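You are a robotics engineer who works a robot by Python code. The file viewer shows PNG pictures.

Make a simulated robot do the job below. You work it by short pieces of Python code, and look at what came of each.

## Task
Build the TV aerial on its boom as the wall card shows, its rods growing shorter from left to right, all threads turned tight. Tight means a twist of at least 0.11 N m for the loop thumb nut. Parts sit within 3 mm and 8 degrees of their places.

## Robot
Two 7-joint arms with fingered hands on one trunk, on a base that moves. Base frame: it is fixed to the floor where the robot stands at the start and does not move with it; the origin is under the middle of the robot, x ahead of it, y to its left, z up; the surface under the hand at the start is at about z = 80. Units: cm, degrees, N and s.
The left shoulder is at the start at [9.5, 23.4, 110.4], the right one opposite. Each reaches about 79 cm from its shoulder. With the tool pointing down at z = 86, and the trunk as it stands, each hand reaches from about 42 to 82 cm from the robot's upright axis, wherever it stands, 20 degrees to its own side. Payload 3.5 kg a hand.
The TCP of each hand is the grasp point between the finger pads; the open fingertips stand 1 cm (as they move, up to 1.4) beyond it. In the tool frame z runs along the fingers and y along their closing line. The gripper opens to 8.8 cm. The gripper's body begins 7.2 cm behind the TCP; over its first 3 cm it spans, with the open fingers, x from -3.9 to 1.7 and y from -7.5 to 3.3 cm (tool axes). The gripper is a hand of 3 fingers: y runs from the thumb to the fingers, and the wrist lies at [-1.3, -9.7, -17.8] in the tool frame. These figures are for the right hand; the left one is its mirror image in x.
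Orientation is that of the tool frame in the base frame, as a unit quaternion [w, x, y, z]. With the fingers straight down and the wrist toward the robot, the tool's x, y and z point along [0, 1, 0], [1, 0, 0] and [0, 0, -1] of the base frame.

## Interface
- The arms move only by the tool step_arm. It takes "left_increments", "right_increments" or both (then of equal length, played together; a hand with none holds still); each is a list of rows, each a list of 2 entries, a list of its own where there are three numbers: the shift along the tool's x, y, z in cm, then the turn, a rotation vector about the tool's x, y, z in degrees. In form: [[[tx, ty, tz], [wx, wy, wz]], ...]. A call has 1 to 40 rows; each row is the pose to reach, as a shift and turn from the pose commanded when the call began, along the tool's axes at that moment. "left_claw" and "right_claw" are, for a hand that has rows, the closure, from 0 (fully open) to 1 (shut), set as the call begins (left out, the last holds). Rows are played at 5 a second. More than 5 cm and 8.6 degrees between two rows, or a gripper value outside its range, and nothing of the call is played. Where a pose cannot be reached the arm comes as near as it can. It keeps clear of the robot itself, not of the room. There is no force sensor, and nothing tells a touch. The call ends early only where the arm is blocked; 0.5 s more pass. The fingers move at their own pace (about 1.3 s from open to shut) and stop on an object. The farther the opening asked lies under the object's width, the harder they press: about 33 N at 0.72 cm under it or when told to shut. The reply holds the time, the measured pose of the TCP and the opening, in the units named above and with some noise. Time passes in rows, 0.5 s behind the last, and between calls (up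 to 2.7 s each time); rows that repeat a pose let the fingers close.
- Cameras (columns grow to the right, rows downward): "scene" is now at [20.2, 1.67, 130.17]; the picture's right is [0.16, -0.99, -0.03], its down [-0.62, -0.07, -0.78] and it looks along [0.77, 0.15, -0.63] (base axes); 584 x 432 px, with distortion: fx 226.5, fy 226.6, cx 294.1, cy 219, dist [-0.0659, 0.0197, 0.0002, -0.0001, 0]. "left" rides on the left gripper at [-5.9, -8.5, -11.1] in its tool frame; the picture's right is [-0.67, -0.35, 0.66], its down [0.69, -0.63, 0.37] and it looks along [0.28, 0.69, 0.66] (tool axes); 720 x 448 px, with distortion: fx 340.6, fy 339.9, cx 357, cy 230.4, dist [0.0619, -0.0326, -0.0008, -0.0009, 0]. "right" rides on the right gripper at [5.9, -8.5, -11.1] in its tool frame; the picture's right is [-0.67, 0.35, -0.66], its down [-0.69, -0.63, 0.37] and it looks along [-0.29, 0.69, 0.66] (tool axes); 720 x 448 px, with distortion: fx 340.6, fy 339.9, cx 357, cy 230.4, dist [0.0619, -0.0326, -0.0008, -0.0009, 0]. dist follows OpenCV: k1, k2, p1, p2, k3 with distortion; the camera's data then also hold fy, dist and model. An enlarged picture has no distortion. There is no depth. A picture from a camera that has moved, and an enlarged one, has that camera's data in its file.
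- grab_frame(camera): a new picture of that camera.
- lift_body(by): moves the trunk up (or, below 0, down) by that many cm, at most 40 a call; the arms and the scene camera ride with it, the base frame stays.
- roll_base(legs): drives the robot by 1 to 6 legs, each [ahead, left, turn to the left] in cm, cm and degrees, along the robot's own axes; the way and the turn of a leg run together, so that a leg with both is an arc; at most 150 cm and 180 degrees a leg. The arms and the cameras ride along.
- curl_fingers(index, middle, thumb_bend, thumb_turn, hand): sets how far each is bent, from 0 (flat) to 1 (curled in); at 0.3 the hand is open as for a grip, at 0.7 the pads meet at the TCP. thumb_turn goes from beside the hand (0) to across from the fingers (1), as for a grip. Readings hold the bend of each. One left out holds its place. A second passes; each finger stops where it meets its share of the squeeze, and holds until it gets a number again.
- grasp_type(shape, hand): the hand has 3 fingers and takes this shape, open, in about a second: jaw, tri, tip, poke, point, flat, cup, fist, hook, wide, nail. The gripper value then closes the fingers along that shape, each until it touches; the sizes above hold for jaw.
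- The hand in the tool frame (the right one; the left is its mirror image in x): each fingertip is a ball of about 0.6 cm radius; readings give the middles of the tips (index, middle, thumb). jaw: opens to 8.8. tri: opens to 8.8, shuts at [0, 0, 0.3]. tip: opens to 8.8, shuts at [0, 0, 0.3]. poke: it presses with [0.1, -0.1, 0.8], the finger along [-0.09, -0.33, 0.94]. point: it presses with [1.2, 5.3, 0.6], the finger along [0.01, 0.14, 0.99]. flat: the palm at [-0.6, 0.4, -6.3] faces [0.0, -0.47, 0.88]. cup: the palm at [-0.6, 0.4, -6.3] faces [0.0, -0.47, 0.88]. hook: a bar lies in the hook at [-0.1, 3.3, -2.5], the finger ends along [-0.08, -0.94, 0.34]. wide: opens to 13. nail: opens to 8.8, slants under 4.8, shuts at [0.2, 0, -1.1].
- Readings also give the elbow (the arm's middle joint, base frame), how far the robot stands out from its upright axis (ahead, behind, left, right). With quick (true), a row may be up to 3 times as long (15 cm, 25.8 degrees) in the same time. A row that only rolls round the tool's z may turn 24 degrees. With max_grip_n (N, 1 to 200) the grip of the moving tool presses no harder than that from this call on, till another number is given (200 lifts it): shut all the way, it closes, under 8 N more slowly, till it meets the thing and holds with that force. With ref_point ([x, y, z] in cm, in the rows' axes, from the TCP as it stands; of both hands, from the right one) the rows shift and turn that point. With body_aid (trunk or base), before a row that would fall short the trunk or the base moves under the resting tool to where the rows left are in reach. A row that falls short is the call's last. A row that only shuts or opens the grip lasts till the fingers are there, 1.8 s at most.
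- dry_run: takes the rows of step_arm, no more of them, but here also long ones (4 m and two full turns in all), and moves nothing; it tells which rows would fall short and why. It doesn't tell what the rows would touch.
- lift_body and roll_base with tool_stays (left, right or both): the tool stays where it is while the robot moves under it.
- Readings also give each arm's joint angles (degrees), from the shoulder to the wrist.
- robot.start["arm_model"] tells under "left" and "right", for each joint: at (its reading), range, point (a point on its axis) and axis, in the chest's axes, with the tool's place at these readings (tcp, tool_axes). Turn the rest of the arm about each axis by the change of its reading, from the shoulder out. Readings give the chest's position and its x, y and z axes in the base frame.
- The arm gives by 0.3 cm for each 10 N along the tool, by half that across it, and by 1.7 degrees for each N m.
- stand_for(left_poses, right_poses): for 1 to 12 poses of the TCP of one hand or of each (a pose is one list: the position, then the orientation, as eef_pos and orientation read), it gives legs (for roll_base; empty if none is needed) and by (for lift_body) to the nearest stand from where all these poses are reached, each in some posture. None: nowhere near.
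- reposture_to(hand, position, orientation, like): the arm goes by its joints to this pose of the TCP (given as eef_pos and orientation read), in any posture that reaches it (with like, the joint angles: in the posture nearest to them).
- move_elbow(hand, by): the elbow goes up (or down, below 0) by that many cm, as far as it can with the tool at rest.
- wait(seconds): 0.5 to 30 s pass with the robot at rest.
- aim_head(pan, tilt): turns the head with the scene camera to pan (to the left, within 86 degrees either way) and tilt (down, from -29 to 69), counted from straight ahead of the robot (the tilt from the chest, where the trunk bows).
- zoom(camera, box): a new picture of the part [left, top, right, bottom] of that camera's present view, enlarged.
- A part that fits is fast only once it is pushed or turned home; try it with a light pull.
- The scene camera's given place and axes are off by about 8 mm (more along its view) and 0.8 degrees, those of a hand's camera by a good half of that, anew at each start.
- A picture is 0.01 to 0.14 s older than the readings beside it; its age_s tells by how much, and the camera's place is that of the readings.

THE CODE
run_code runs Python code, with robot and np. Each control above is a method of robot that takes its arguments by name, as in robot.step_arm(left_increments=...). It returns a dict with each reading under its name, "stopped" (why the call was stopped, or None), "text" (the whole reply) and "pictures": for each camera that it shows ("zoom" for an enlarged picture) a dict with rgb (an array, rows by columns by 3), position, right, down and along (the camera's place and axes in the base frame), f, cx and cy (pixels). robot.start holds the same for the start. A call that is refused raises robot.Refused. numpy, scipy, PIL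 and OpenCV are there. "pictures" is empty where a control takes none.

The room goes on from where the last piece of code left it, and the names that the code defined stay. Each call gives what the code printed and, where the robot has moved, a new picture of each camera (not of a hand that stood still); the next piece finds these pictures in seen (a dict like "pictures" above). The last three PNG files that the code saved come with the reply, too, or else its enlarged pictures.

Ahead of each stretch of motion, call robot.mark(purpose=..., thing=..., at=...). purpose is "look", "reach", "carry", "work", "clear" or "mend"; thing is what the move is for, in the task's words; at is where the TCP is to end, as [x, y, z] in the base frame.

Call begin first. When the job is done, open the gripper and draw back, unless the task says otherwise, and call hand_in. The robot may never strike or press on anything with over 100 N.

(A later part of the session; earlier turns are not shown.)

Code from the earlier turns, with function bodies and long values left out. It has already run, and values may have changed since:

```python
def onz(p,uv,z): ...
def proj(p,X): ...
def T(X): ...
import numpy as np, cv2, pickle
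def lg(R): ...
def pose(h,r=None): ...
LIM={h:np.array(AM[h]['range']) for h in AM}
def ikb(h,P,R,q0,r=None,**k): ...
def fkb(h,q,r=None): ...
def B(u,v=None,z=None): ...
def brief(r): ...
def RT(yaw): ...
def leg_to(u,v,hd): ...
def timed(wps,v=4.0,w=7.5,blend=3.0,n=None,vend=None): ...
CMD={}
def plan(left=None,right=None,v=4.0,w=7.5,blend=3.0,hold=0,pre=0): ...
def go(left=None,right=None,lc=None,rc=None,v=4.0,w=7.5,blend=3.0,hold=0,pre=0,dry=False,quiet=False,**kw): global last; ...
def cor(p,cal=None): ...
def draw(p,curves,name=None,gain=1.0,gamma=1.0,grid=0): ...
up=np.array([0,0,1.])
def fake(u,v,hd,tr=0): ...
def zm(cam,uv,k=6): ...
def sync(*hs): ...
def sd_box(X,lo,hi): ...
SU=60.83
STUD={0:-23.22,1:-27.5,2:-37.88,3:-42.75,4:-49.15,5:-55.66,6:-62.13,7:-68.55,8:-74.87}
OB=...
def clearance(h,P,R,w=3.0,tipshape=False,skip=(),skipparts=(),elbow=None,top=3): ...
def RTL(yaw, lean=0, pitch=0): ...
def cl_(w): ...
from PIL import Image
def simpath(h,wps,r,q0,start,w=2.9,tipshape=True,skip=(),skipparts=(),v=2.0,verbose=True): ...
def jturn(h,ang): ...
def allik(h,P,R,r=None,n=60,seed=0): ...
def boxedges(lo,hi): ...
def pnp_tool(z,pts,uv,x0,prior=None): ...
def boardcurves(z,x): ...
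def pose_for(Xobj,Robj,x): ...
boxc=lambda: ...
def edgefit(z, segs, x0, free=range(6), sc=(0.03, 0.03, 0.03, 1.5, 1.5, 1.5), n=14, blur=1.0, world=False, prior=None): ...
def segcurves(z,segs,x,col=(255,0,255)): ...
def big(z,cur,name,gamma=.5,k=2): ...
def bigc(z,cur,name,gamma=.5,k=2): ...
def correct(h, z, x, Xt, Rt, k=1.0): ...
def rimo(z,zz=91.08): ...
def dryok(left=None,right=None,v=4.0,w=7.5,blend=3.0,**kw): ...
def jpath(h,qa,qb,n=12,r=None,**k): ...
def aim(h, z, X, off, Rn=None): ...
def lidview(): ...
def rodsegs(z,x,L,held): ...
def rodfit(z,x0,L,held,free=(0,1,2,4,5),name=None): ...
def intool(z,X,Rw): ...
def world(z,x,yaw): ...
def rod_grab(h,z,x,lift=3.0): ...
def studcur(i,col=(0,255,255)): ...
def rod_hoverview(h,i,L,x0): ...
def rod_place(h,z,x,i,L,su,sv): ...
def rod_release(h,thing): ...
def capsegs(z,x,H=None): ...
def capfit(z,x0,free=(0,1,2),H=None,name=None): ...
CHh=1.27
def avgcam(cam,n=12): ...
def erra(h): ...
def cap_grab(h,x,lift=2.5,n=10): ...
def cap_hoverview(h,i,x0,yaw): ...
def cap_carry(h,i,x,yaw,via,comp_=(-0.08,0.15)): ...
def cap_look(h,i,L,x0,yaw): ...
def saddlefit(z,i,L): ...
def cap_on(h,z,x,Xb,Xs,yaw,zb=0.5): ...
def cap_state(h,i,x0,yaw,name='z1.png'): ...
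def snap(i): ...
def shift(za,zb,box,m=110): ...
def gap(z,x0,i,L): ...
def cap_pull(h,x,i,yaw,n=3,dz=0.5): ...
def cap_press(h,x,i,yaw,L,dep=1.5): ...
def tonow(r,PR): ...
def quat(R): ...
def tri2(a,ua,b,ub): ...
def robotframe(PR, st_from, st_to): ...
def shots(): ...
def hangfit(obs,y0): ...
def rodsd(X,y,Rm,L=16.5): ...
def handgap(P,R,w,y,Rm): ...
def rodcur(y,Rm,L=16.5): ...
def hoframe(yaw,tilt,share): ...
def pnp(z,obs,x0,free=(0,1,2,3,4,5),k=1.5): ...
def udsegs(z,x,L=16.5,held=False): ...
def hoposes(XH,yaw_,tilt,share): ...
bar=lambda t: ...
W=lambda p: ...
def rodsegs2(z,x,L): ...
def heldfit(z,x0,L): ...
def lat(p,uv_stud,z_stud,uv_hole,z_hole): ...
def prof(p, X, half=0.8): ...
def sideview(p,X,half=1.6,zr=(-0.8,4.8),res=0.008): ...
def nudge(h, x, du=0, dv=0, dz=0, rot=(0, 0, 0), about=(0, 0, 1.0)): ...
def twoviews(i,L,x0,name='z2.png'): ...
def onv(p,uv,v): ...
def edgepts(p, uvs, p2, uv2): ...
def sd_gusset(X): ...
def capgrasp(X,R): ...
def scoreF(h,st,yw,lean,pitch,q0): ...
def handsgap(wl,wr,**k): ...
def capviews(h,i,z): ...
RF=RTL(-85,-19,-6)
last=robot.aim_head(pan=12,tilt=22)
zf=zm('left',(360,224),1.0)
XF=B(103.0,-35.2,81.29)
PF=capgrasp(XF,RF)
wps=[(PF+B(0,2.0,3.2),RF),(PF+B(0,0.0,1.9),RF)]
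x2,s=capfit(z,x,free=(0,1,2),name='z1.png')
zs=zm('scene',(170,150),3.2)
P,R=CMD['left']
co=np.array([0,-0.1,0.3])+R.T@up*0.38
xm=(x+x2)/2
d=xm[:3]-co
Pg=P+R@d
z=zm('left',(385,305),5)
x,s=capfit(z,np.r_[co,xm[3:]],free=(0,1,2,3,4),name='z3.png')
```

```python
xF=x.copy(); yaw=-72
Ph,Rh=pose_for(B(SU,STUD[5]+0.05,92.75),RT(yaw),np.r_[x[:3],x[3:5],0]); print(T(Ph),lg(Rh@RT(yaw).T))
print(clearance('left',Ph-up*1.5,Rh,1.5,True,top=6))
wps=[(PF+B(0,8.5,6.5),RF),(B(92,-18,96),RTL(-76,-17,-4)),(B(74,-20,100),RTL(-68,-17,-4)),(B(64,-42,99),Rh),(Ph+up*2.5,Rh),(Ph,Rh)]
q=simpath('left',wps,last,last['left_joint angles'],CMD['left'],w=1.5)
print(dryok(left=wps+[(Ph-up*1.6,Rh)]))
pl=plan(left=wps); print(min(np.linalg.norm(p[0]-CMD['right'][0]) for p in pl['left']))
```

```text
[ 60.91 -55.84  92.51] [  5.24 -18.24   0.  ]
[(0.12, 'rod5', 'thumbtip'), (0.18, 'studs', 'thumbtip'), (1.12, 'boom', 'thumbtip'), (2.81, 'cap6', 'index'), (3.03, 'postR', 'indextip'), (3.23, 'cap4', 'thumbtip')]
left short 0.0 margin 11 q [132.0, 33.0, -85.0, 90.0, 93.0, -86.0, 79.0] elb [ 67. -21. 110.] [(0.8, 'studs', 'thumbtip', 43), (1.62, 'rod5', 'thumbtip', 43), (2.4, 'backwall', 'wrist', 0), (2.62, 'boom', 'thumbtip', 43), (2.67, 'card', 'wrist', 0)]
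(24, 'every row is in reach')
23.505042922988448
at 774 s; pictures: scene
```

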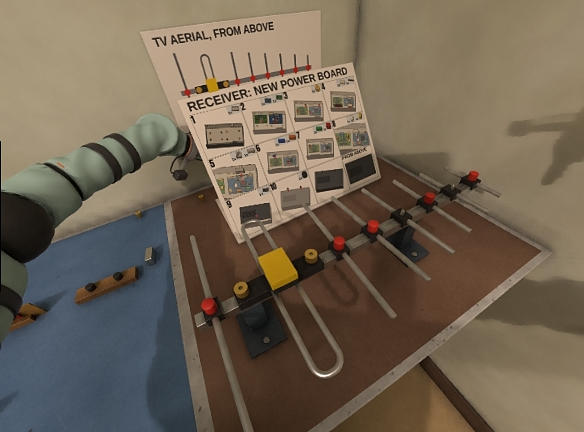

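```python
robot.mark(purpose='carry',thing='red cap',at=[float(v) for v in Ph])
go(left=wps,v=3.5,quiet=True)
last=robot.aim_head(pan=-22,tilt=30); sync()
z,x,Xb,Xs=cap_look('left',5,18.5,xF,yaw); capviews('left',5,z)
```

```text
cap [  0.13  -0.24  -0.27   2.82 -19.67  -0.92] 9.8 bottom [ 60.79 -55.53  91.84] tilt [-3.3 -0. ]
  depth scores [5.9 6.6 7.2 7.3 6.9 6.3 5.7 5.5 5.3] dz -0.11
stud [ 60.95 -55.66  90.04] 7.3 offset [ 0.15 -0.13 -1.8 ] err [0. 0. 0.]
right in view = [-0.72 -0.69  0.  ]
right in view = [-0.45 -0.89  0.  ]
at 781 s; pictures: scene, left, z1.png, z2.png
```

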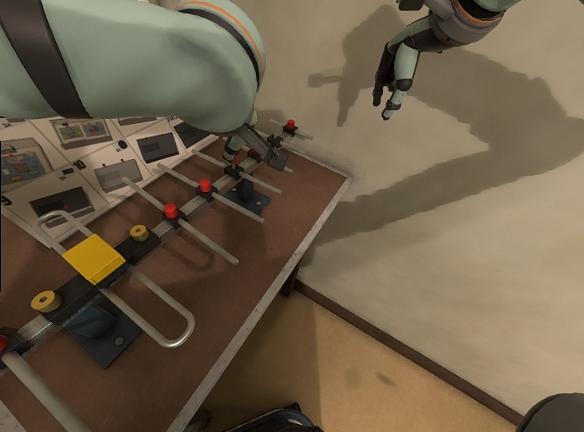

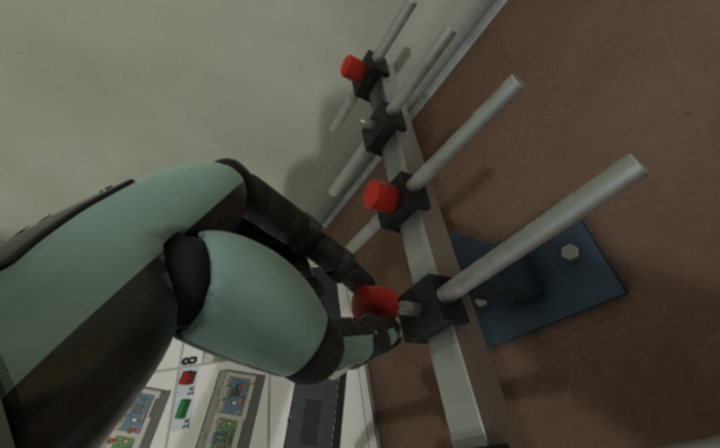

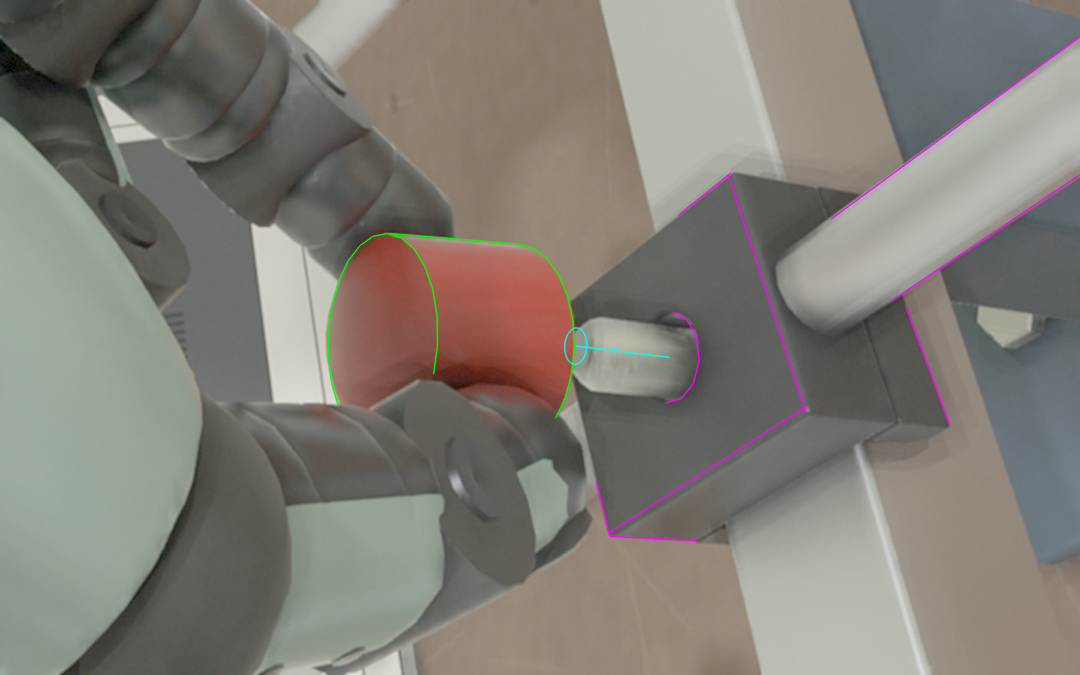

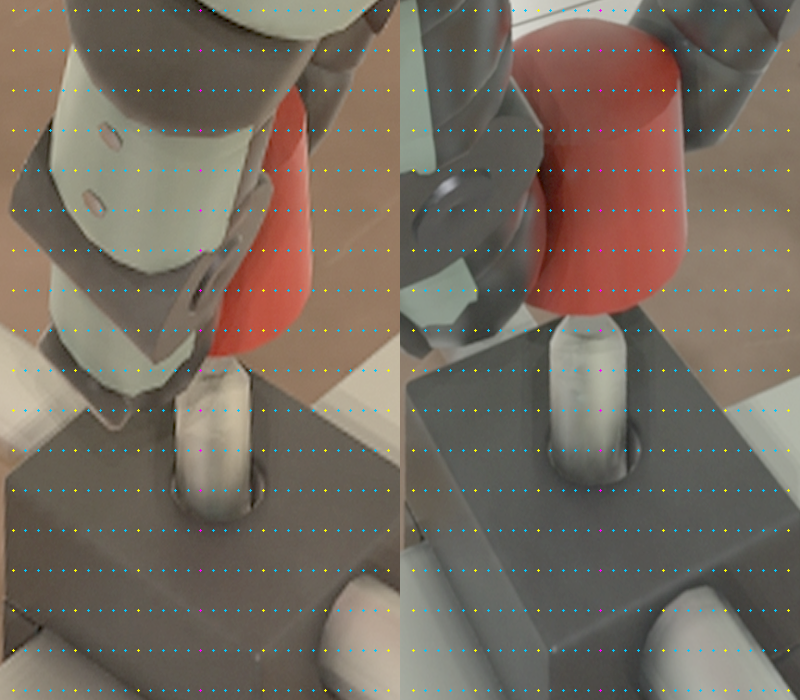

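```python
cap_on('left',z,x,Xb,Xb+B(0.05,-0.05,-1.70),yaw,zb=0.2)
x,im=cap_state('left',5,x,yaw)
```

```text
cap [  0.09  -0.35  -0.43   3.81 -19.95  -0.92] 8.4 bottom [ 60.67 -55.59  90.28] tilt [-0.2  0.4] err [-0.05 -0.11 -0.18] [-0.04  0.   -0.1 ] [[0.07, 1.03, 0.39], [-0.04, -1.5, 0.28]] 1.05
at 783 s; pictures: scene, left, z1.png
```

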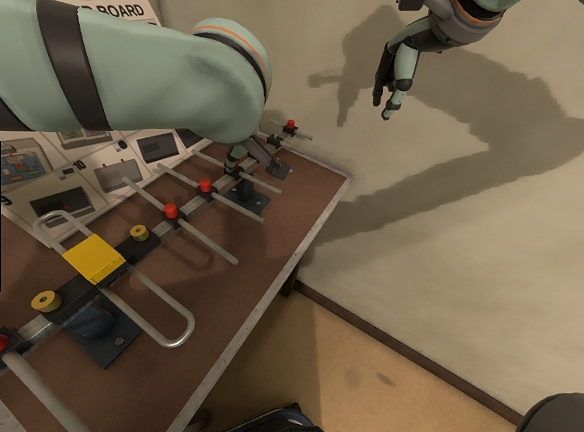

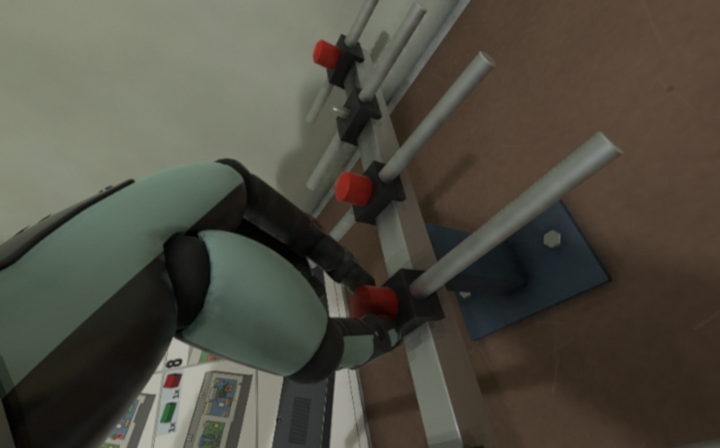

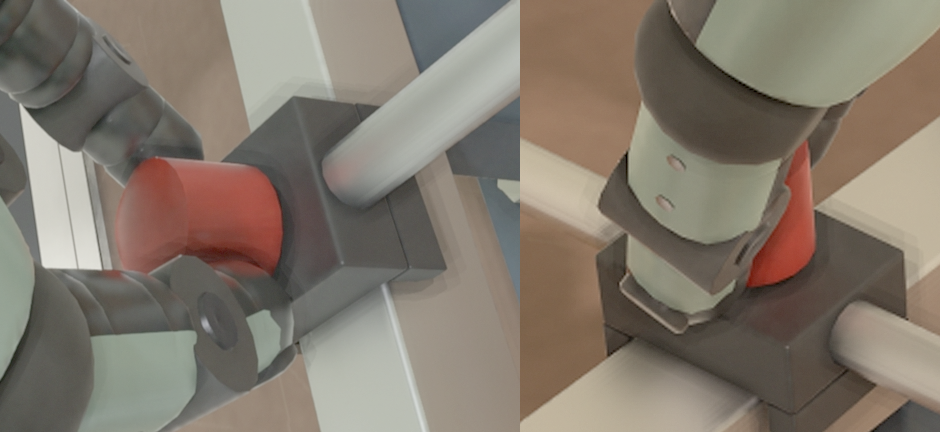

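```python
def cap_press2(h,X,i,yaw,L,dep=1.55):
    P,R=CMD[h]; k=('rc' if h=='right' else 'lc'); Rn=RT(yaw)
    robot.mark(purpose='work',thing='red cap',at=[float(v) for v in X])
    Pu=P+up*1.8; Ph=X-Rn@np.array([0,1.75,1.4])
    go(**{h:[(Pu,R),(Ph,Rn)],k:cl_(2.4)},pre=2,v=1.5,blend=0.25,max_grip_n=200,quiet=True)
    go(**{h:[(Ph-up*dep,Rn)]},v=0.5,hold=1,quiet=True)
    print('press err',T(pose(h)[0]-CMD[h][0]),last[h+'_fingertips'][::2])
    zp=zm(h,(360,280),3.5)
    go(**{h:[(Ph,Rn),(X-Rn@np.array([0,-0.1,1.4]),Rn)]},v=1.5,blend=0.25,quiet=True)
    x,im=cap_state(h,i,np.array([0,-0.1,1.55,0,0,0]),yaw,None)
    z=zm(h,(330,305) if h=='right' else (392,305),5); g=gap(z,x,i,L); print('gap',g[2])
    Image.fromarray(im).save('z1.png'); Image.fromarray(np.hstack([draw(zp,[],gamma=.6)[:,100:620],draw(z,[],gamma=.6)[:,100:620]])).save('z2.png')
    return x
print(CHh,T(CMD['left'][0]+CMD['left'][1]@x[:3]))
X5=B(60.82,-55.64,91.38); Rn=RT(yaw)
print(dryok(left=[(CMD['left'][0]+up*1.8,CMD['left'][1]),(X5-Rn@np.array([0,1.75,1.4]),Rn),(X5-Rn@np.array([0,1.75,-0.2]),Rn)],v=1.5,blend=.25))
x=cap_press2('left',X5,5,yaw,18.5)
```

```text
1.27 [ 60.73 -55.48  91.74]
(7, 'every row is in reach')
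press err [ 0.11 -0.14  1.15] [[0.03, 1.86, 0.3], [0.04, -1.94, 0.36]]
cap [ 0.02 -0.21  1.26  0.63 -0.38  0.  ] 8.5 bottom [ 60.86 -55.67  90.08] tilt [0.5 0.6] err [ 0.06 -0.16 -0.16] [ 0.09 -0.11 -0.19] [[0.03, 1.86, 0.3], [0.04, -1.94, 0.36]] 2.27
gap -0.7195882739025627
at 789 s; pictures: scene, left, z1.png, z2.png
```

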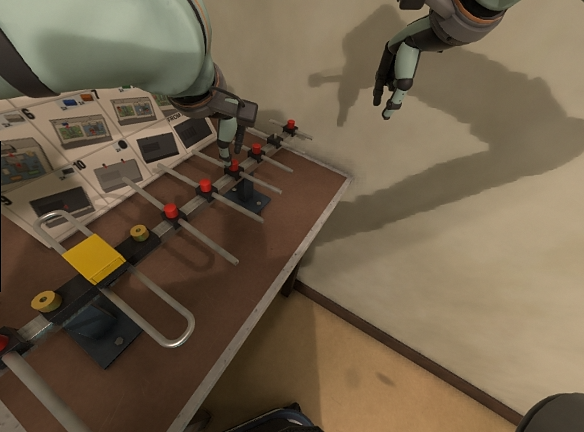

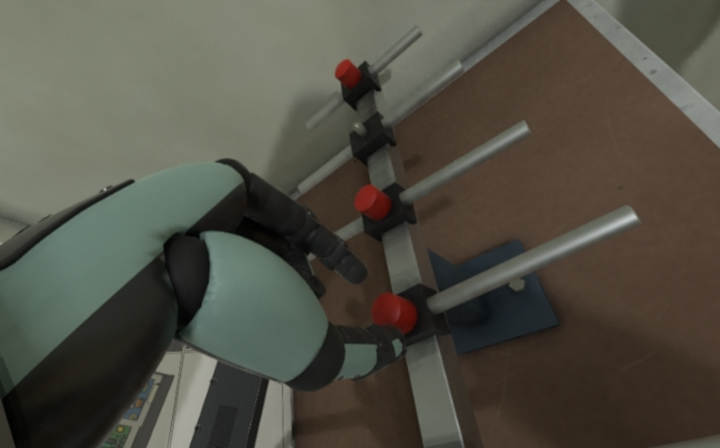

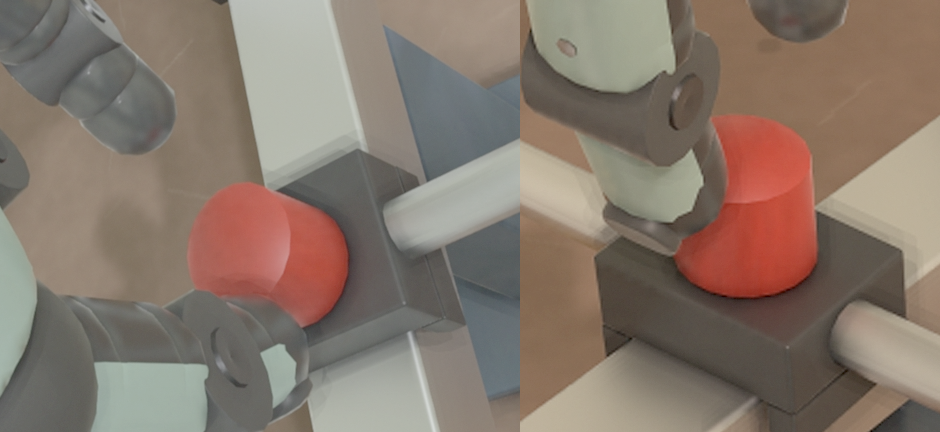

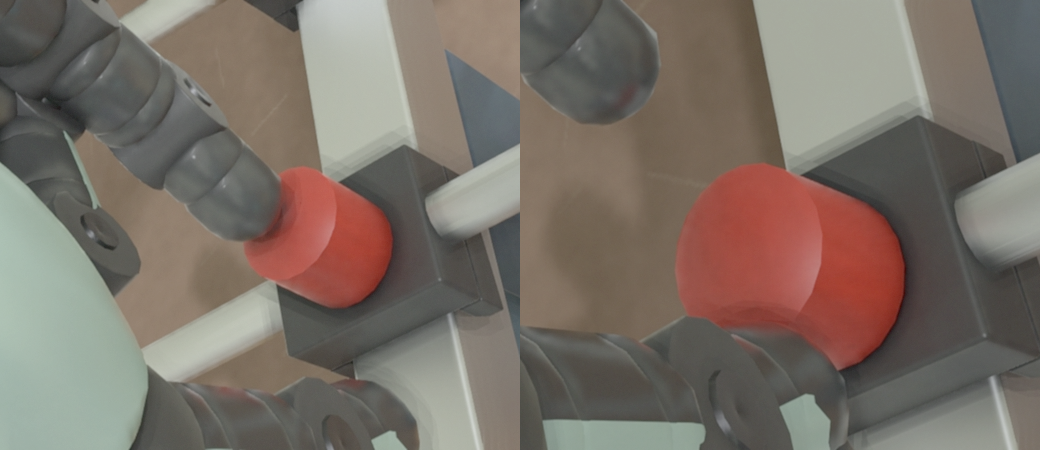

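```python
x,im=cap_pull('left',x,5,yaw)
```

```text
cap [-0.02 -0.05  0.24  0.69 -0.48  0.  ] 9.3 bottom [ 60.83 -55.53  90.07] tilt [0.6 0.6] err [ 0.04  0.04 -0.34] [-0.01 -0.1  -0.29] [[0.0, 1.32, 0.32], [0.02, -1.3, 0.25]] 1.07
at 792 s; pictures: scene, left, z1.png
```

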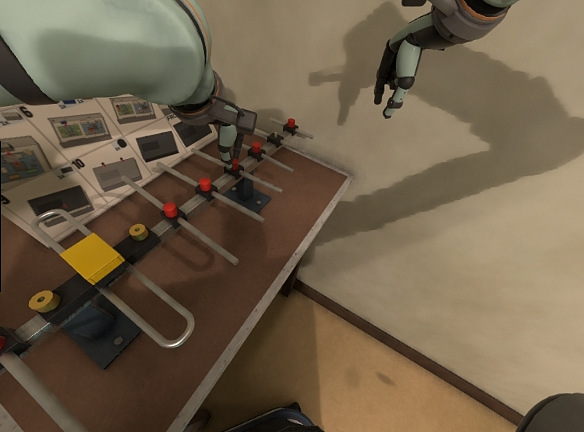

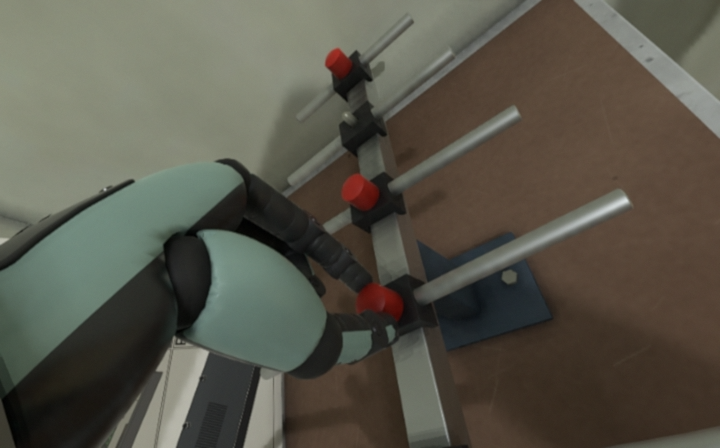

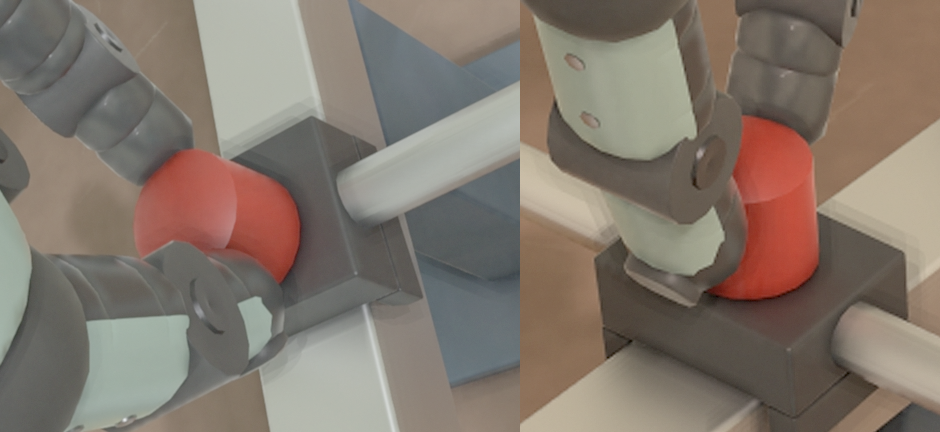

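```python
OB['cap5']=lambda X:sd_box(X,(SU-0.8,STUD[5]-0.8,89.9),(SU+0.8,STUD[5]+0.8,91.35))
XA=B(59.7,5.0,81.27)
print(LIM['left'].T)
for yw in range(-90,121,15):
    R=RT(yw); P=capgrasp(XA,R)
    q=np.array(last['left_joint angles'],float)
    P0,R0=CMD['left']
    for (Pp,Rp) in timed([(P0,R0),(P0+up*8,R0),(B(62,-20,102),RT((yw-72)/2)),(P+up*12,R),(P,R)],3,6,blend=1.0): q,a,b=ikb('left',Pp,Rp,q,r=last)
    e=T(fkb('left',q,last)[2][3])
    print(yw,round(a,2),round(b,1),q.round(0),e.round(0),clearance('left',P,R,2.8,True,skip=('table','capA'),elbow=e,top=2),'| R',clearance('right',P,R,2.8,True,skip=('table','capA'),top=2))
```

```text
[[ -66.  -23. -147.    2. -164. -164. -172.]
 [ 170.  147.  147.  144.  164.  164.  172.]]
-90 1.15 3.0 [-63.  46.  74. 141. 151. -81. -40.] [ 38.  30. 100.] [(1.76, 'chassis', 'thenar'), (7.93, 'frontpanel', 'camera')] | R [(1.76, 'chassis', 'thenar'), (8.66, 'frontpanel', 'thenar')]
-75 2.14 5.8 [-63.  42.  73. 141. 147. -76. -32.] [ 36.  30. 100.] [(1.8, 'chassis', 'thenar'), (7.31, 'frontpanel', 'camera')] | R [(1.93, 'chassis', 'thenar'), (7.85, 'frontpanel', 'thenar')]
-60 3.24 8.8 [-63.  38.  73. 141. 142. -72. -22.] [34. 29. 99.] [(2.02, 'chassis', 'thenar'), (7.17, 'frontpanel', 'camera')] | R [(2.3, 'chassis', 'thenar'), (7.15, 'frontpanel', 'thenar')]
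-45 10.51 19.1 [ 61. 144. -97. 141. 161. -18. -56.] [ 54.  20. 116.] [(2.45, 'chassis', 'thenar'), (6.98, 'frontpanel', 'thenar')] | R [(2.84, 'chassis', 'thenar'), (6.66, 'frontpanel', 'thenar')]
-30 5.83 15.9 [ -11.   27.   90.  141.  161. -149.   62.] [43. 22. 76.] [(-3.98, 'chassis', 'forearm'), (-2.32, 'frontpanel', 'forearm')] | R [(3.53, 'chassis', 'thenar'), (6.44, 'frontpanel', 'thenar')]
-15 7.01 19.4 [ -11.   30.   90.  141.  161. -155.   80.] [44. 22. 76.] [(-4.3, 'chassis', 'forearm'), (-2.5, 'frontpanel', 'forearm')] | R [(4.33, 'chassis', 'thenar'), (6.53, 'frontpanel', 'thenar')]
0 7.86 22.5 [-63.  43.  80. 141. 121. -78.  51.] [ 36.  30. 100.] [(3.86, 'chassis', 'middle'), (6.62, 'frontpanel', 'thenar')] | R [(4.49, 'chassis', 'index'), (6.91, 'frontpanel', 'thenar')]
15 10.19 29.4 [ 153.  144. -116.  141.  155. -161.  151.] [57. 25. 96.] [(3.1, 'chassis', 'middle'), (7.08, 'frontpanel', 'thenar')] | R [(3.72, 'chassis', 'index'), (7.18, 'frontpanel', 'camera')]
30 8.72 25.1 [ -33.   74.   71.  141.  160. -161.  169.] [56. 28. 96.] [(2.48, 'chassis', 'middle'), (7.65, 'frontpanel', 'elbow')] | R [(3.02, 'chassis', 'index'), (7.72, 'frontpanel', 'camera')]
45 8.05 22.9 [ -63.   86.   84.  141.  141. -133.  169.] [ 58.  26. 105.] [(2.05, 'chassis', 'middle'), (8.56, 'frontpanel', 'thenar')] | R [(2.43, 'chassis', 'index'), (9.03, 'frontpanel', 'camera')]
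60 7.91 22.4 [ 21. 144. -20. 141. 141. -94. 169.] [ 61.  10. 120.] [(1.83, 'chassis', 'middle'), (9.32, 'frontpanel', 'thenar')] | R [(2.02, 'chassis', 'index'), (9.97, 'frontpanel', 'thumbtip')]
75 6.76 20.3 [ 31. 144. -34. 141. 142. -92. 169.] [ 59.  12. 119.] [(1.83, 'chassis', 'middle'), (8.83, 'frontpanel', 'middle')] | R [(1.82, 'chassis', 'index'), (9.38, 'frontpanel', 'index')]
90 5.73 21.1 [ 36. 144. -45. 141. 143. -88. 169.] [ 58.  14. 119.] [(1.85, 'chassis', 'index'), (8.01, 'frontpanel', 'middle')] | R [(1.85, 'chassis', 'index'), (8.63, 'frontpanel', 'index')]
105 8.19 35.2 [ -63.   56.   75.  141.  132. -116.  169.] [ 43.  30. 102.] [(1.82, 'chassis', 'index'), (7.32, 'frontpanel', 'middle')] | R [(1.83, 'chassis', 'middle'), (7.89, 'frontpanel', 'index')]
120 8.75 41.8 [ -63.   48.   73.  141.  131. -112.  169.] [ 39.  30. 100.] [(2.02, 'chassis', 'index'), (6.84, 'frontpanel', 'middle')] | R [(1.83, 'chassis', 'middle'), (7.25, 'frontpanel', 'index')]
at 792 s; pictures: none, as the robot has not moved
```

```python
stN=(19.85,-10.97,-24); 
for stA in [(15,-3,2),(15,-6,4),(14,-4,6),(17,-5,8)]:
    print('== stand',stA, np.round(leg_to(*stA),1))
    rA=fake(*stA,-10)
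    Pr=robotframe(CMD['right'],stN,stA); print('right rides to',T(Pr[0]).round(1))
    for yA in (45,58):
        RA=RT(yA); PA=capgrasp(XA,RA)
        w1=[(B(62,-20,101),RT(15)),(PA+B(0,-1,12),RA),(PA+up*1.9,RA),(PA,RA)]
        q=simpath('right',w1,rA,last['right_joint angles'],Pr,w=2.8,skip=('capA','table'))
        for y7 in (-72,-50):
            w2=[(PA+up*10,RA),(B(62,-20,101),RT(15)),(B(61,-55,100),RT(y7+15)),(B(SU,STUD[7],96),RT(y7)),(B(SU,STUD[7],92.7),RT(y7))]
            simpath('right',w2,rA,q,(PA,RA),w=1.5,skip=('capA','table','studs'))
```

```text
== stand (15, -3, 2) [-7.9  5.1 26. ]
right rides to [ 60.9 -44.2 103. ]
right short 0.0 margin 22 q [127.0, 23.0, -88.0, 106.0, -130.0, 62.0, -131.0] elb [ 53. -30. 107.] [(2.43, 'chassis', 'index', 32)]
right short 0.0 margin 23 q [131.0, 98.0, -106.0, 87.0, -136.0, 96.0, -134.0] elb [ 28. -57. 109.] [(1.9, 'rod7', 'indextip', 46), (2.9, 'boom', 'indextip', 46), (2.9, 'chassis', 'index', 0)]
right short 0.0 margin 15 q [128.0, 103.0, -102.0, 89.0, -124.0, 81.0, -151.0] elb [ 25. -58. 108.] [(1.9, 'rod7', 'indextip', 46), (2.9, 'boom', 'indextip', 46), (2.9, 'chassis', 'index', 0)]
right short 0.0 margin 10 q [123.0, 25.0, -86.0, 104.0, -121.0, 55.0, -149.0] elb [ 53. -32. 105.] [(2.06, 'chassis', 'index', 32)]
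right short 0.0 margin 13 q [131.0, 98.0, -106.0, 87.0, -136.0, 96.0, -134.0] elb [ 28. -57. 109.] [(1.9, 'rod7', 'indextip', 46), (2.62, 'chassis', 'index', 0), (2.9, 'boom', 'indextip', 46)]
right short 0.0 margin 13 q [128.0, 103.0, -102.0, 89.0, -124.0, 81.0, -151.0] elb [ 25. -58. 108.] [(1.9, 'rod7', 'indextip', 46), (2.62, 'chassis', 'index', 0), (2.9, 'boom', 'indextip', 46)]
== stand (15, -6, 4) [-6.6  2.5 28. ]
right rides to [ 62.3 -45.6 103. ]
right short 0.0 margin 22 q [127.0, 20.0, -88.0, 103.0, -130.0, 63.0, -129.0] elb [ 54. -30. 107.] [(2.43, 'chassis', 'index', 33)]
right short 0.0 margin 21 q [135.0, 101.0, -108.0, 94.0, -139.0, 101.0, -132.0] elb [ 28. -60. 109.] [(1.9, 'rod7', 'indextip', 46), (2.9, 'boom', 'indextip', 46), (2.9, 'chassis', 'index', 0)]
right short 0.0 margin 18 q [131.0, 107.0, -103.0, 96.0, -128.0, 85.0, -148.0] elb [ 25. -60. 108.] [(1.9, 'rod7', 'indextip', 46), (2.9, 'boom', 'indextip', 46), (2.9, 'chassis', 'index', 0)]
right short 0.0 margin 13 q [124.0, 22.0, -86.0, 101.0, -122.0, 56.0, -147.0] elb [ 54. -32. 105.] [(2.06, 'chassis', 'index', 33)]
right short 0.0 margin 15 q [135.0, 101.0, -108.0, 94.0, -139.0, 101.0, -132.0] elb [ 28. -60. 109.] [(1.9, 'rod7', 'indextip', 46), (2.62, 'chassis', 'index', 0), (2.9, 'boom', 'indextip', 46)]
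right short 0.0 margin 15 q [131.0, 107.0, -103.0, 96.0, -128.0, 85.0, -148.0] elb [ 25. -60. 108.] [(1.9, 'rod7', 'indextip', 46), (2.62, 'chassis', 'index', 0), (2.9, 'boom', 'indextip', 46)]
== stand (14, -4, 6) [-8.3  4.  30. ]
right rides to [ 62.7 -41.9 103. ]
right short 0.0 margin 22 q [126.0, 26.0, -89.0, 107.0, -131.0, 63.0, -130.0] elb [ 54. -30. 107.] [(2.43, 'chassis', 'index', 31)]
right short 0.0 margin 22 q [133.0, 103.0, -108.0, 89.0, -138.0, 98.0, -135.0] elb [ 28. -58. 109.] [(1.9, 'rod7', 'indextip', 46), (2.9, 'boom', 'indextip', 46), (2.9, 'chassis', 'index', 0)]
right short 0.0 margin 14 q [130.0, 109.0, -104.0, 91.0, -127.0, 83.0, -152.0] elb [ 25. -58. 108.] [(1.9, 'rod7', 'indextip', 46), (2.9, 'boom', 'indextip', 46), (2.9, 'chassis', 'index', 0)]
right short 0.0 margin 12 q [123.0, 28.0, -87.0, 105.0, -122.0, 56.0, -147.0] elb [ 54. -32. 105.] [(2.06, 'chassis', 'index', 31)]
right short 0.0 margin 15 q [133.0, 103.0, -108.0, 89.0, -138.0, 98.0, -135.0] elb [ 28. -58. 109.] [(1.9, 'rod7', 'indextip', 46), (2.62, 'chassis', 'index', 0), (2.9, 'boom', 'indextip', 46)]
right short 0.0 margin 14 q [130.0, 109.0, -104.0, 91.0, -127.0, 83.0, -152.0] elb [ 25. -58. 108.] [(1.9, 'rod7', 'indextip', 46), (2.62, 'chassis', 'index', 0), (2.9, 'boom', 'indextip', 46)]
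== stand (17, -5, 8) [-5.   4.5 32. ]
right rides to [ 67.  -41.2 103. ]
right short 0.0 margin 18 q [128.0, 27.0, -90.0, 113.0, -135.0, 66.0, -122.0] elb [ 57. -30. 108.] [(2.43, 'chassis', 'index', 31)]
right short 0.0 margin 14 q [137.0, 113.0, -109.0, 98.0, -144.0, 104.0, -137.0] elb [ 28. -59. 107.] [(1.9, 'rod7', 'indextip', 46), (2.9, 'boom', 'indextip', 46), (2.9, 'chassis', 'index', 0)]
right short 0.0 margin 12 q [135.0, 118.0, -105.0, 99.0, -131.0, 88.0, -154.0] elb [ 25. -59. 106.] [(1.9, 'rod7', 'indextip', 46), (2.9, 'boom', 'indextip', 46), (2.9, 'chassis', 'index', 0)]
right short 0.0 margin 18 q [125.0, 29.0, -88.0, 112.0, -128.0, 58.0, -138.0] elb [ 58. -31. 106.] [(2.06, 'chassis', 'index', 31)]
right short 0.0 margin 14 q [137.0, 113.0, -109.0, 98.0, -144.0, 104.0, -137.0] elb [ 28. -59. 107.] [(1.9, 'rod7', 'indextip', 46), (2.62, 'chassis', 'index', 0), (2.9, 'boom', 'indextip', 46)]
right short 0.0 margin 12 q [135.0, 118.0, -105.0, 99.0, -131.0, 88.0, -154.0] elb [ 25. -59. 106.] [(1.9, 'rod7', 'indextip', 46), (2.62, 'chassis', 'index', 0), (2.9, 'boom', 'indextip', 46)]
at 792 s; pictures: none, as the robot has not moved
```

```python
P0,R0=CMD['left']
wl=[(P0+up*4,R0),(B(65,-40,100),RT(-62)),(B(76,-2,101),RT(-20))]
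q=simpath('left',wl,last,last['left_joint angles'],CMD['left'],w=2.8)
print(dryok(left=wl))
robot.mark(purpose='clear',thing='red cap',at=[float(v) for v in wl[-1][0]])
go(left=wl,lc=cl_(2.8),pre=2,v=4,max_grip_n=200)
for stA in [(15,-3,2),(15,-2,-2),(14,-1,-5)]:
    rA=fake(*stA,-10)
    for yA in (35,45,58):
        RA=RT(yA); PA=capgrasp(XA,RA)
        w1=[(B(62,-20,101),RT(10)),(PA+B(0,-1,12),RA),(PA,RA),(PA+up*10,RA),(B(62,-20,101),RT(10)),(B(61,-55,100),RT(-55)),(B(SU,STUD[7],96),RT(-72)),(B(SU,STUD[7],91),RT(-72))]
        print(stA,yA,dryok(right=[tonow(rA,p) for p in w1]))
```

```text
left short 0.0 margin 9 q [147.0, 134.0, -80.0, 131.0, 138.0, -123.0, 87.0] elb [ 59.  24. 102.] [(0.76, 'cap5', 'indextip', 0), (1.46, 'studs', 'indextip', 0), (1.79, 'rod5', 'indextip', 0), (2.66, 'boom', 'indextip', 0)]
(17, 'every row is in reach')
t=797.1 stop=None
 left: T=[ 75.8   -2.09 100.72] rot=[  0.1  -0.4 -20.2] w=2.57 q=[145, 134, -79, 132, 137, -122, 87] elb=[ 59.  24. 102.]
 right: T=[ 43.15 -67.97 103.06] rot=[ -0.2  -0.1 -54.9] w=2.81 q=[148, 94, -93, 113, -125, 107, -150] elb=[  9. -64. 113.]
 base T=[ 19.85 -10.97] hd=-24.0 chest=[ 26.24 -16.45  97.91] cx=[0.8472, -0.3809, -0.3703] travel=[-7.5, 37.9] out=[58.2, 26.0, 59.6, 55.0]
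  err left [-0.2  -0.09 -0.28] [ 0.06 -0.41 -0.19]
(15, -3, 2) 35 (39, 'every row is in reach')
(15, -3, 2) 45 (39, 'every row is in reach')
(15, -3, 2) 58 (39, 'every row is in reach')
(15, -2, -2) 35 (40, 'every row is in reach')
(15, -2, -2) 45 (40, 'every row is in reach')
(15, -2, -2) 58 (40, 'every row is in reach')
(14, -1, -5) 35 (40, 'every row is in reach')
(14, -1, -5) 45 (40, 'every row is in reach')
(14, -1, -5) 58 (41, 'every row is in reach')
at 797 s; pictures: scene, left
```

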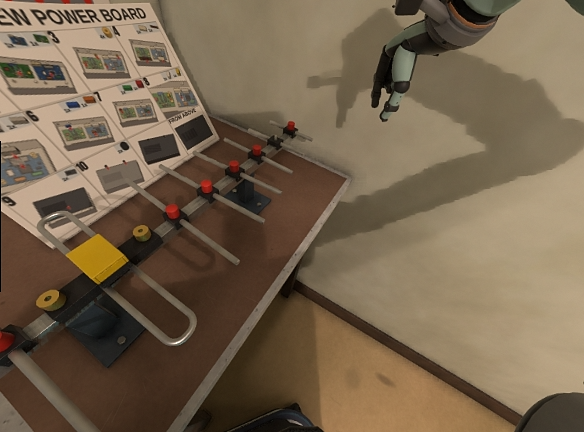

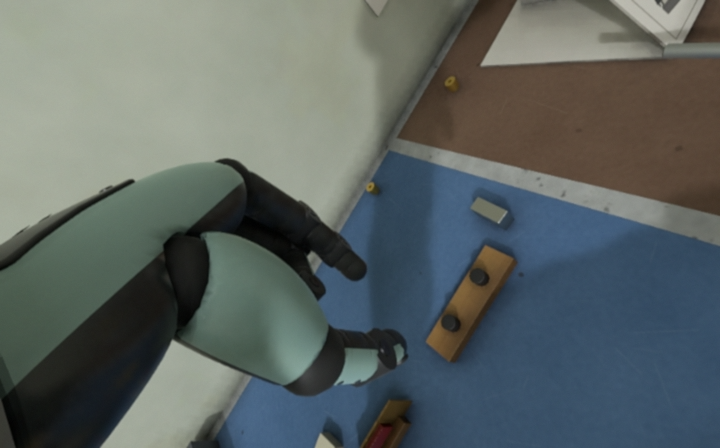

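```python
stA=(15,-2,-3); rA=fake(*stA,-10); RA=RT(40); PA=capgrasp(XA,RA)
Pr=robotframe(CMD['right'],stN,stA); Pl=robotframe(CMD['left'],stN,stA); print(T(Pr[0]),T(Pl[0]))
w1=[(B(61,-20,101),RT(10)),(PA+B(0,-1,12),RA),(PA+up*1.9,RA),(PA,RA)]
q=simpath('right',w1,rA,last['right_joint angles'],Pr,w=2.8,skip=('capA','table'))
w2=[(PA+up*10,RA),(B(62,-20,101),RT(10)),(B(61,-55,100),RT(-57)),(B(SU,STUD[7],96),RT(-72)),(B(SU,STUD[7],92.7),RT(-72))]
simpath('right',w2,rA,q,(PA,RA),w=1.5,skip=('capA','table','studs'))
robot.mark(purpose='reach',thing='red cap',at=[float(v) for v in PA])
last=robot.roll_base(legs=[leg_to(*stA)]); sync(); print(last['stopped']); 
last=robot.aim_head(pan=12,tilt=32); sync(); brief(last)
sp=cor(dict(robot.grab_frame(camera='scene')['pictures']['scene'],cam='scene')); uv=proj(sp,XA); print(uv)
zs=zm('scene',uv,6); Image.fromarray(draw(zs,[],gamma=.8)).save('z1.png')
im=np.asarray(zs['rgb']).astype(float); red=(im[...,0]>1.6*im[...,1])&(im[...,0]>1.6*im[...,2])
n,lab,st_,cen=cv2.connectedComponentsWithStats(red.astype(np.uint8))
for k in range(1,n):
    if st_[k,4]>200: print(st_[k],T(onz(cor(zs),cen[k],80.65)))
```

```text
[ 57.14 -47.08 102.97] [ 64.21  26.5  101.  ]
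right short 0.0 margin 22 q [128.0, 18.0, -88.0, 102.0, -130.0, 63.0, -130.0] elb [ 51. -30. 107.] [(2.61, 'chassis', 'index', 34)]
right short 0.0 margin 26 q [130.0, 88.0, -105.0, 81.0, -132.0, 93.0, -133.0] elb [ 28. -56. 110.] [(1.9, 'rod7', 'indextip', 46), (2.9, 'boom', 'indextip', 46)]
None
t=800.4 stop=None
 left: T=[ 64.4   26.17 100.67] rot=[ 0.3 -0.4  0.3] w=2.57 q=[145, 134, -79, 132, 137, -122, 87] elb=[ 39.  45. 102.]
 right: T=[ 56.74 -47.16 103.21] rot=[ -0.2  -0.3 -34.4] w=2.81 q=[148, 94, -93, 113, -125, 107, -150] elb=[ 23. -55. 112.]
 base T=[14.65 -1.81] hd=-4.0 chest=[22.93 -4.59 97.89] cx=[0.927, -0.0594, -0.3703] travel=[-7.6, 37.9] out=[58.2, 24.5, 59.6, 55.0]
[211.86 269.81]
[ 267  190   71   70 3574] [59.67  5.1  80.65]
at 800 s; pictures: scene, right, left, z1.png
```

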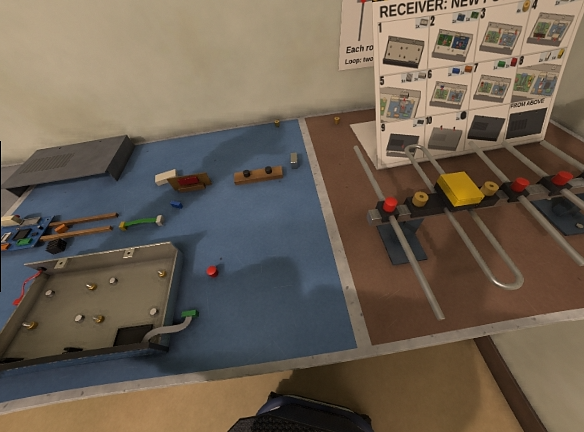

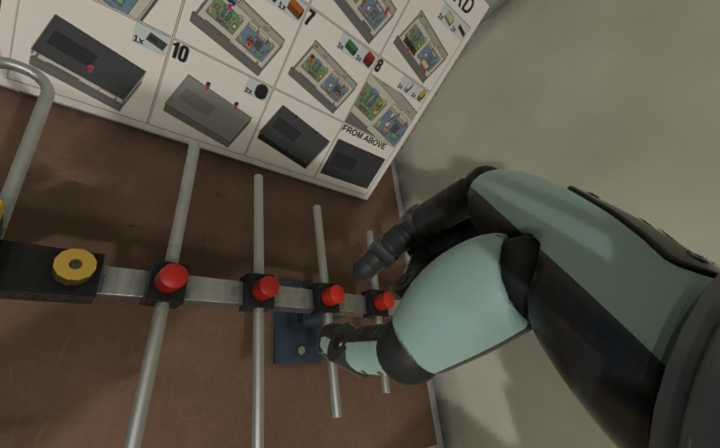

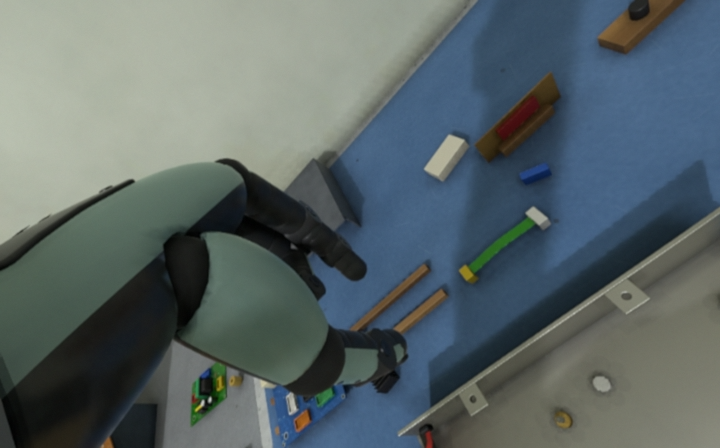

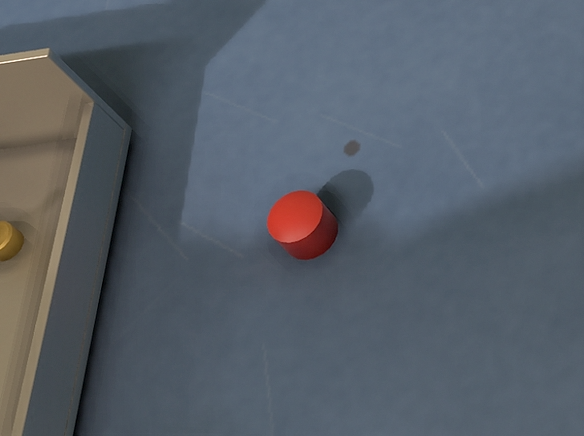

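```python
XA=B(59.67,5.1,81.3); PA=capgrasp(XA,RA)
w1=[(B(60,-20,101),RT(10)),(PA+B(0,-1.5,12),RA),(PA+up*1.9,RA)]
q=simpath('right',w1+[(PA,RA)],last,last['right_joint angles'],CMD['right'],w=2.8,skip=('capA','table'))
n,t=dryok(right=w1+[(PA,RA)]); print(n,t)
assert 'every row' in t
go(right=w1,v=3.5)
z=zm('right',(330,305),3.5); x,s=capfit(z,intool(z,XA,RA)*[1,1,1,0,0,0],free=(0,1)); P,R=z['tcp']; print(x,T(P+R@x[:3]),s)
x2,s=capfit(z,x,free=(0,1,2),name='z1.png'); print(x2,T(P+R@x2[:3]),s)
```

```text
right short 0.0 margin 22 q [129.0, 18.0, -87.0, 102.0, -129.0, 63.0, -131.0] elb [ 50. -30. 106.] [(2.51, 'chassis', 'index', 34)]
18 every row is in reach
t=805.5 stop=None
 left: T=[ 64.44  26.25 100.8 ] rot=[ 0.3 -0.4  0.3] w=2.57 q=[145, 134, -79, 132, 137, -122, 87] elb=[ 39.  45. 102.]
 right: T=[59.6   4.93 83.26] rot=[ 0.2 -0.3 40.1] w=2.81 q=[131, 19, -85, 104, -127, 64, -131] elb=[ 50. -30. 108.]
 base T=[14.65 -1.8 ] hd=-4.0 chest=[23.   -4.49 97.95] cx=[0.9269, -0.06, -0.3705] travel=[-7.6, 37.9] out=[49.7, 24.5, 59.8, 30.0]
  err right [-0.15 -0.23  0.18] [ 0.29 -0.21  0.09]
[0.05 0.05 1.74 0.   0.   0.  ] [59.72  5.06 81.3 ] 10.721456494031507
[-0.06  0.2   1.97  0.    0.    0.  ] [59.9   5.07 81.07] 11.37890454387859
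at 806 s; pictures: scene, right, z1.png
```

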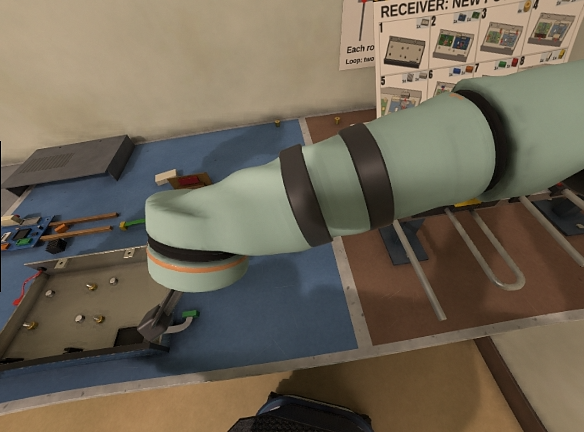

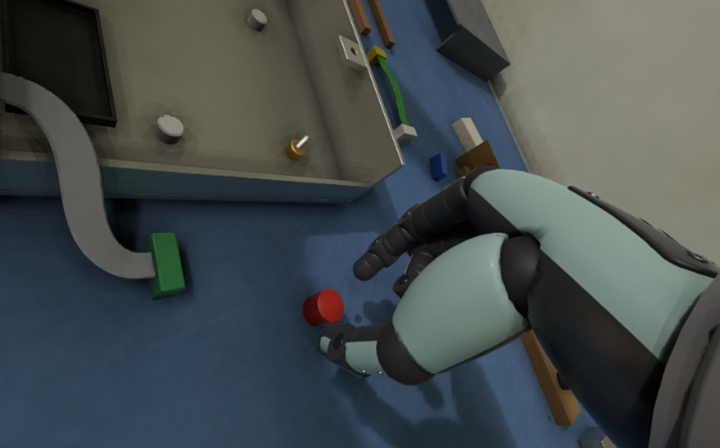

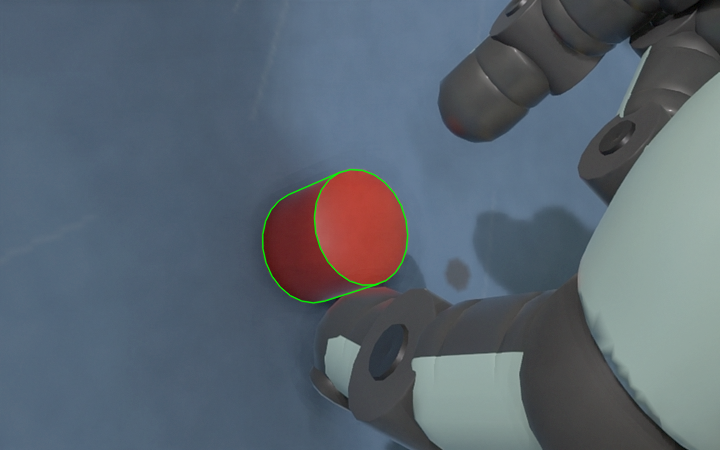

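```python
z,x=cap_grab('right',(x+x2)/2,lift=3.0)
```

```text
[[0.11, 1.14, 0.25], [0.07, -1.26, 0.22]] 1.39
held [ 0.22 -0.09 -0.13  2.27  0.24  0.  ] 10.9
at 809 s; pictures: scene, right, z3.png
```

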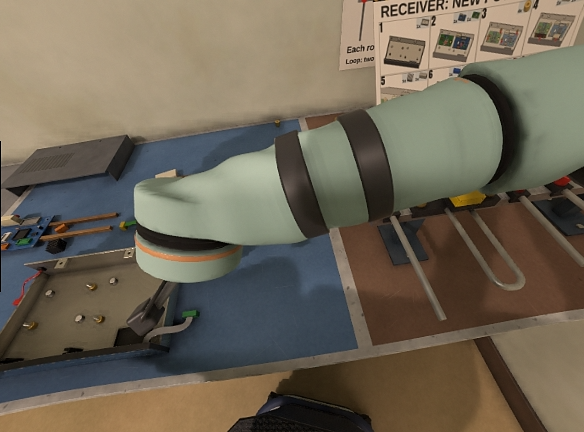

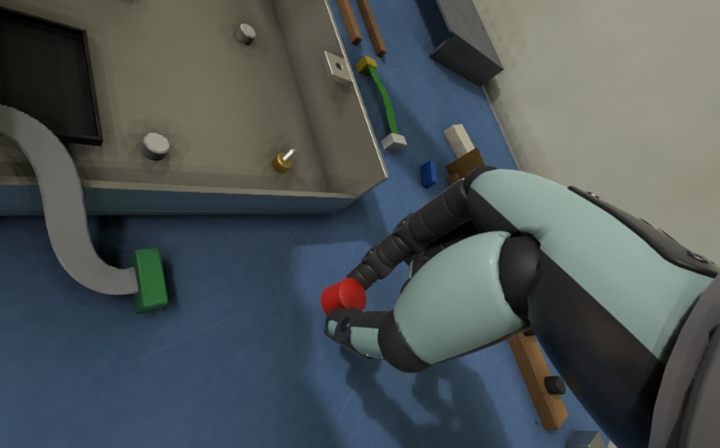

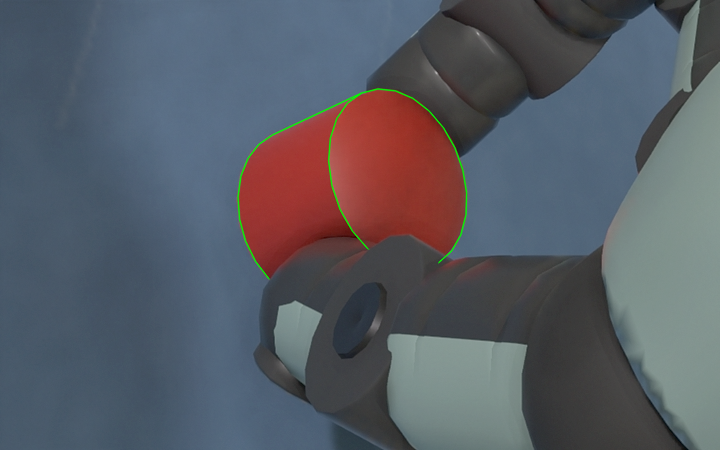

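```python
xA=x.copy(); yaw=-72
Ph,Rh=pose_for(B(SU,STUD[7]+0.05,92.75),RT(yaw),np.r_[x[:3],x[3:5]*0.7,0])
w2=[(PA+B(0,-2,12),RA),(B(61,-20,100),RT(10)),(B(61,-55,99),RT(-57)),(Ph+up*3,Rh),(Ph,Rh)]
simpath('right',w2,last,last['right_joint angles'],CMD['right'],w=1.5,skip=('capA','table','studs'))
n,t=dryok(right=w2+[(Ph-up*1.6,Rh)]); print(n,t); assert 'every row' in t
robot.mark(purpose='carry',thing='red cap',at=[float(v) for v in Ph])
go(right=w2,v=3.5)
last=robot.aim_head(pan=-35,tilt=28); sync()
z,x,Xb,Xs=cap_look('right',7,14,xA,yaw); capviews('right',7,z)
```

```text
right short 0.0 margin 26 q [129.0, 88.0, -105.0, 82.0, -134.0, 92.0, -133.0] elb [ 28. -56. 109.] [(1.82, 'rod7', 'thumbtip', 44), (2.82, 'boom', 'thumbtip', 44)]
24 every row is in reach
t=815.6 stop=None
 left: T=[ 64.36  26.13 100.74] rot=[ 0.3 -0.4  0.3] w=2.57 q=[145, 134, -78, 132, 138, -122, 87] elb=[ 39.  45. 102.]
 right: T=[ 60.64 -68.69  92.75] rot=[ -0.7  -1.8 -72. ] w=0.9 q=[131, 89, -105, 83, -134, 94, -133] elb=[ 27. -56. 110.]
 base T=[14.65 -1.81] hd=-4.0 chest=[23.08 -4.64 97.8 ] cx=[0.9262, -0.0593, -0.3723] travel=[-7.6, 37.9] out=[68.0, 24.5, 59.6, 54.4]
  err right [-0.02 -0.03  0.13] [-0.1  -0.2  -0.01]
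cap [ 0.44 -0.05 -0.13  4.71 -0.54  0.  ] 9.1 bottom [ 61.02 -68.4   91.51] tilt [2.1 2. ]
  depth scores [6.5 6.9 7.  7.4 7.5 7.1 6.7 6.6 5.8] dz -0.03
stud [ 60.78 -68.51  89.91] 7.5 offset [-0.24 -0.11 -1.61] err [0. 0. 0.]
right in view = [-0.92 -0.4   0.  ]
right in view = [-0.96  0.28  0.  ]
at 817 s; pictures: scene, right, z1.png, z2.png
```

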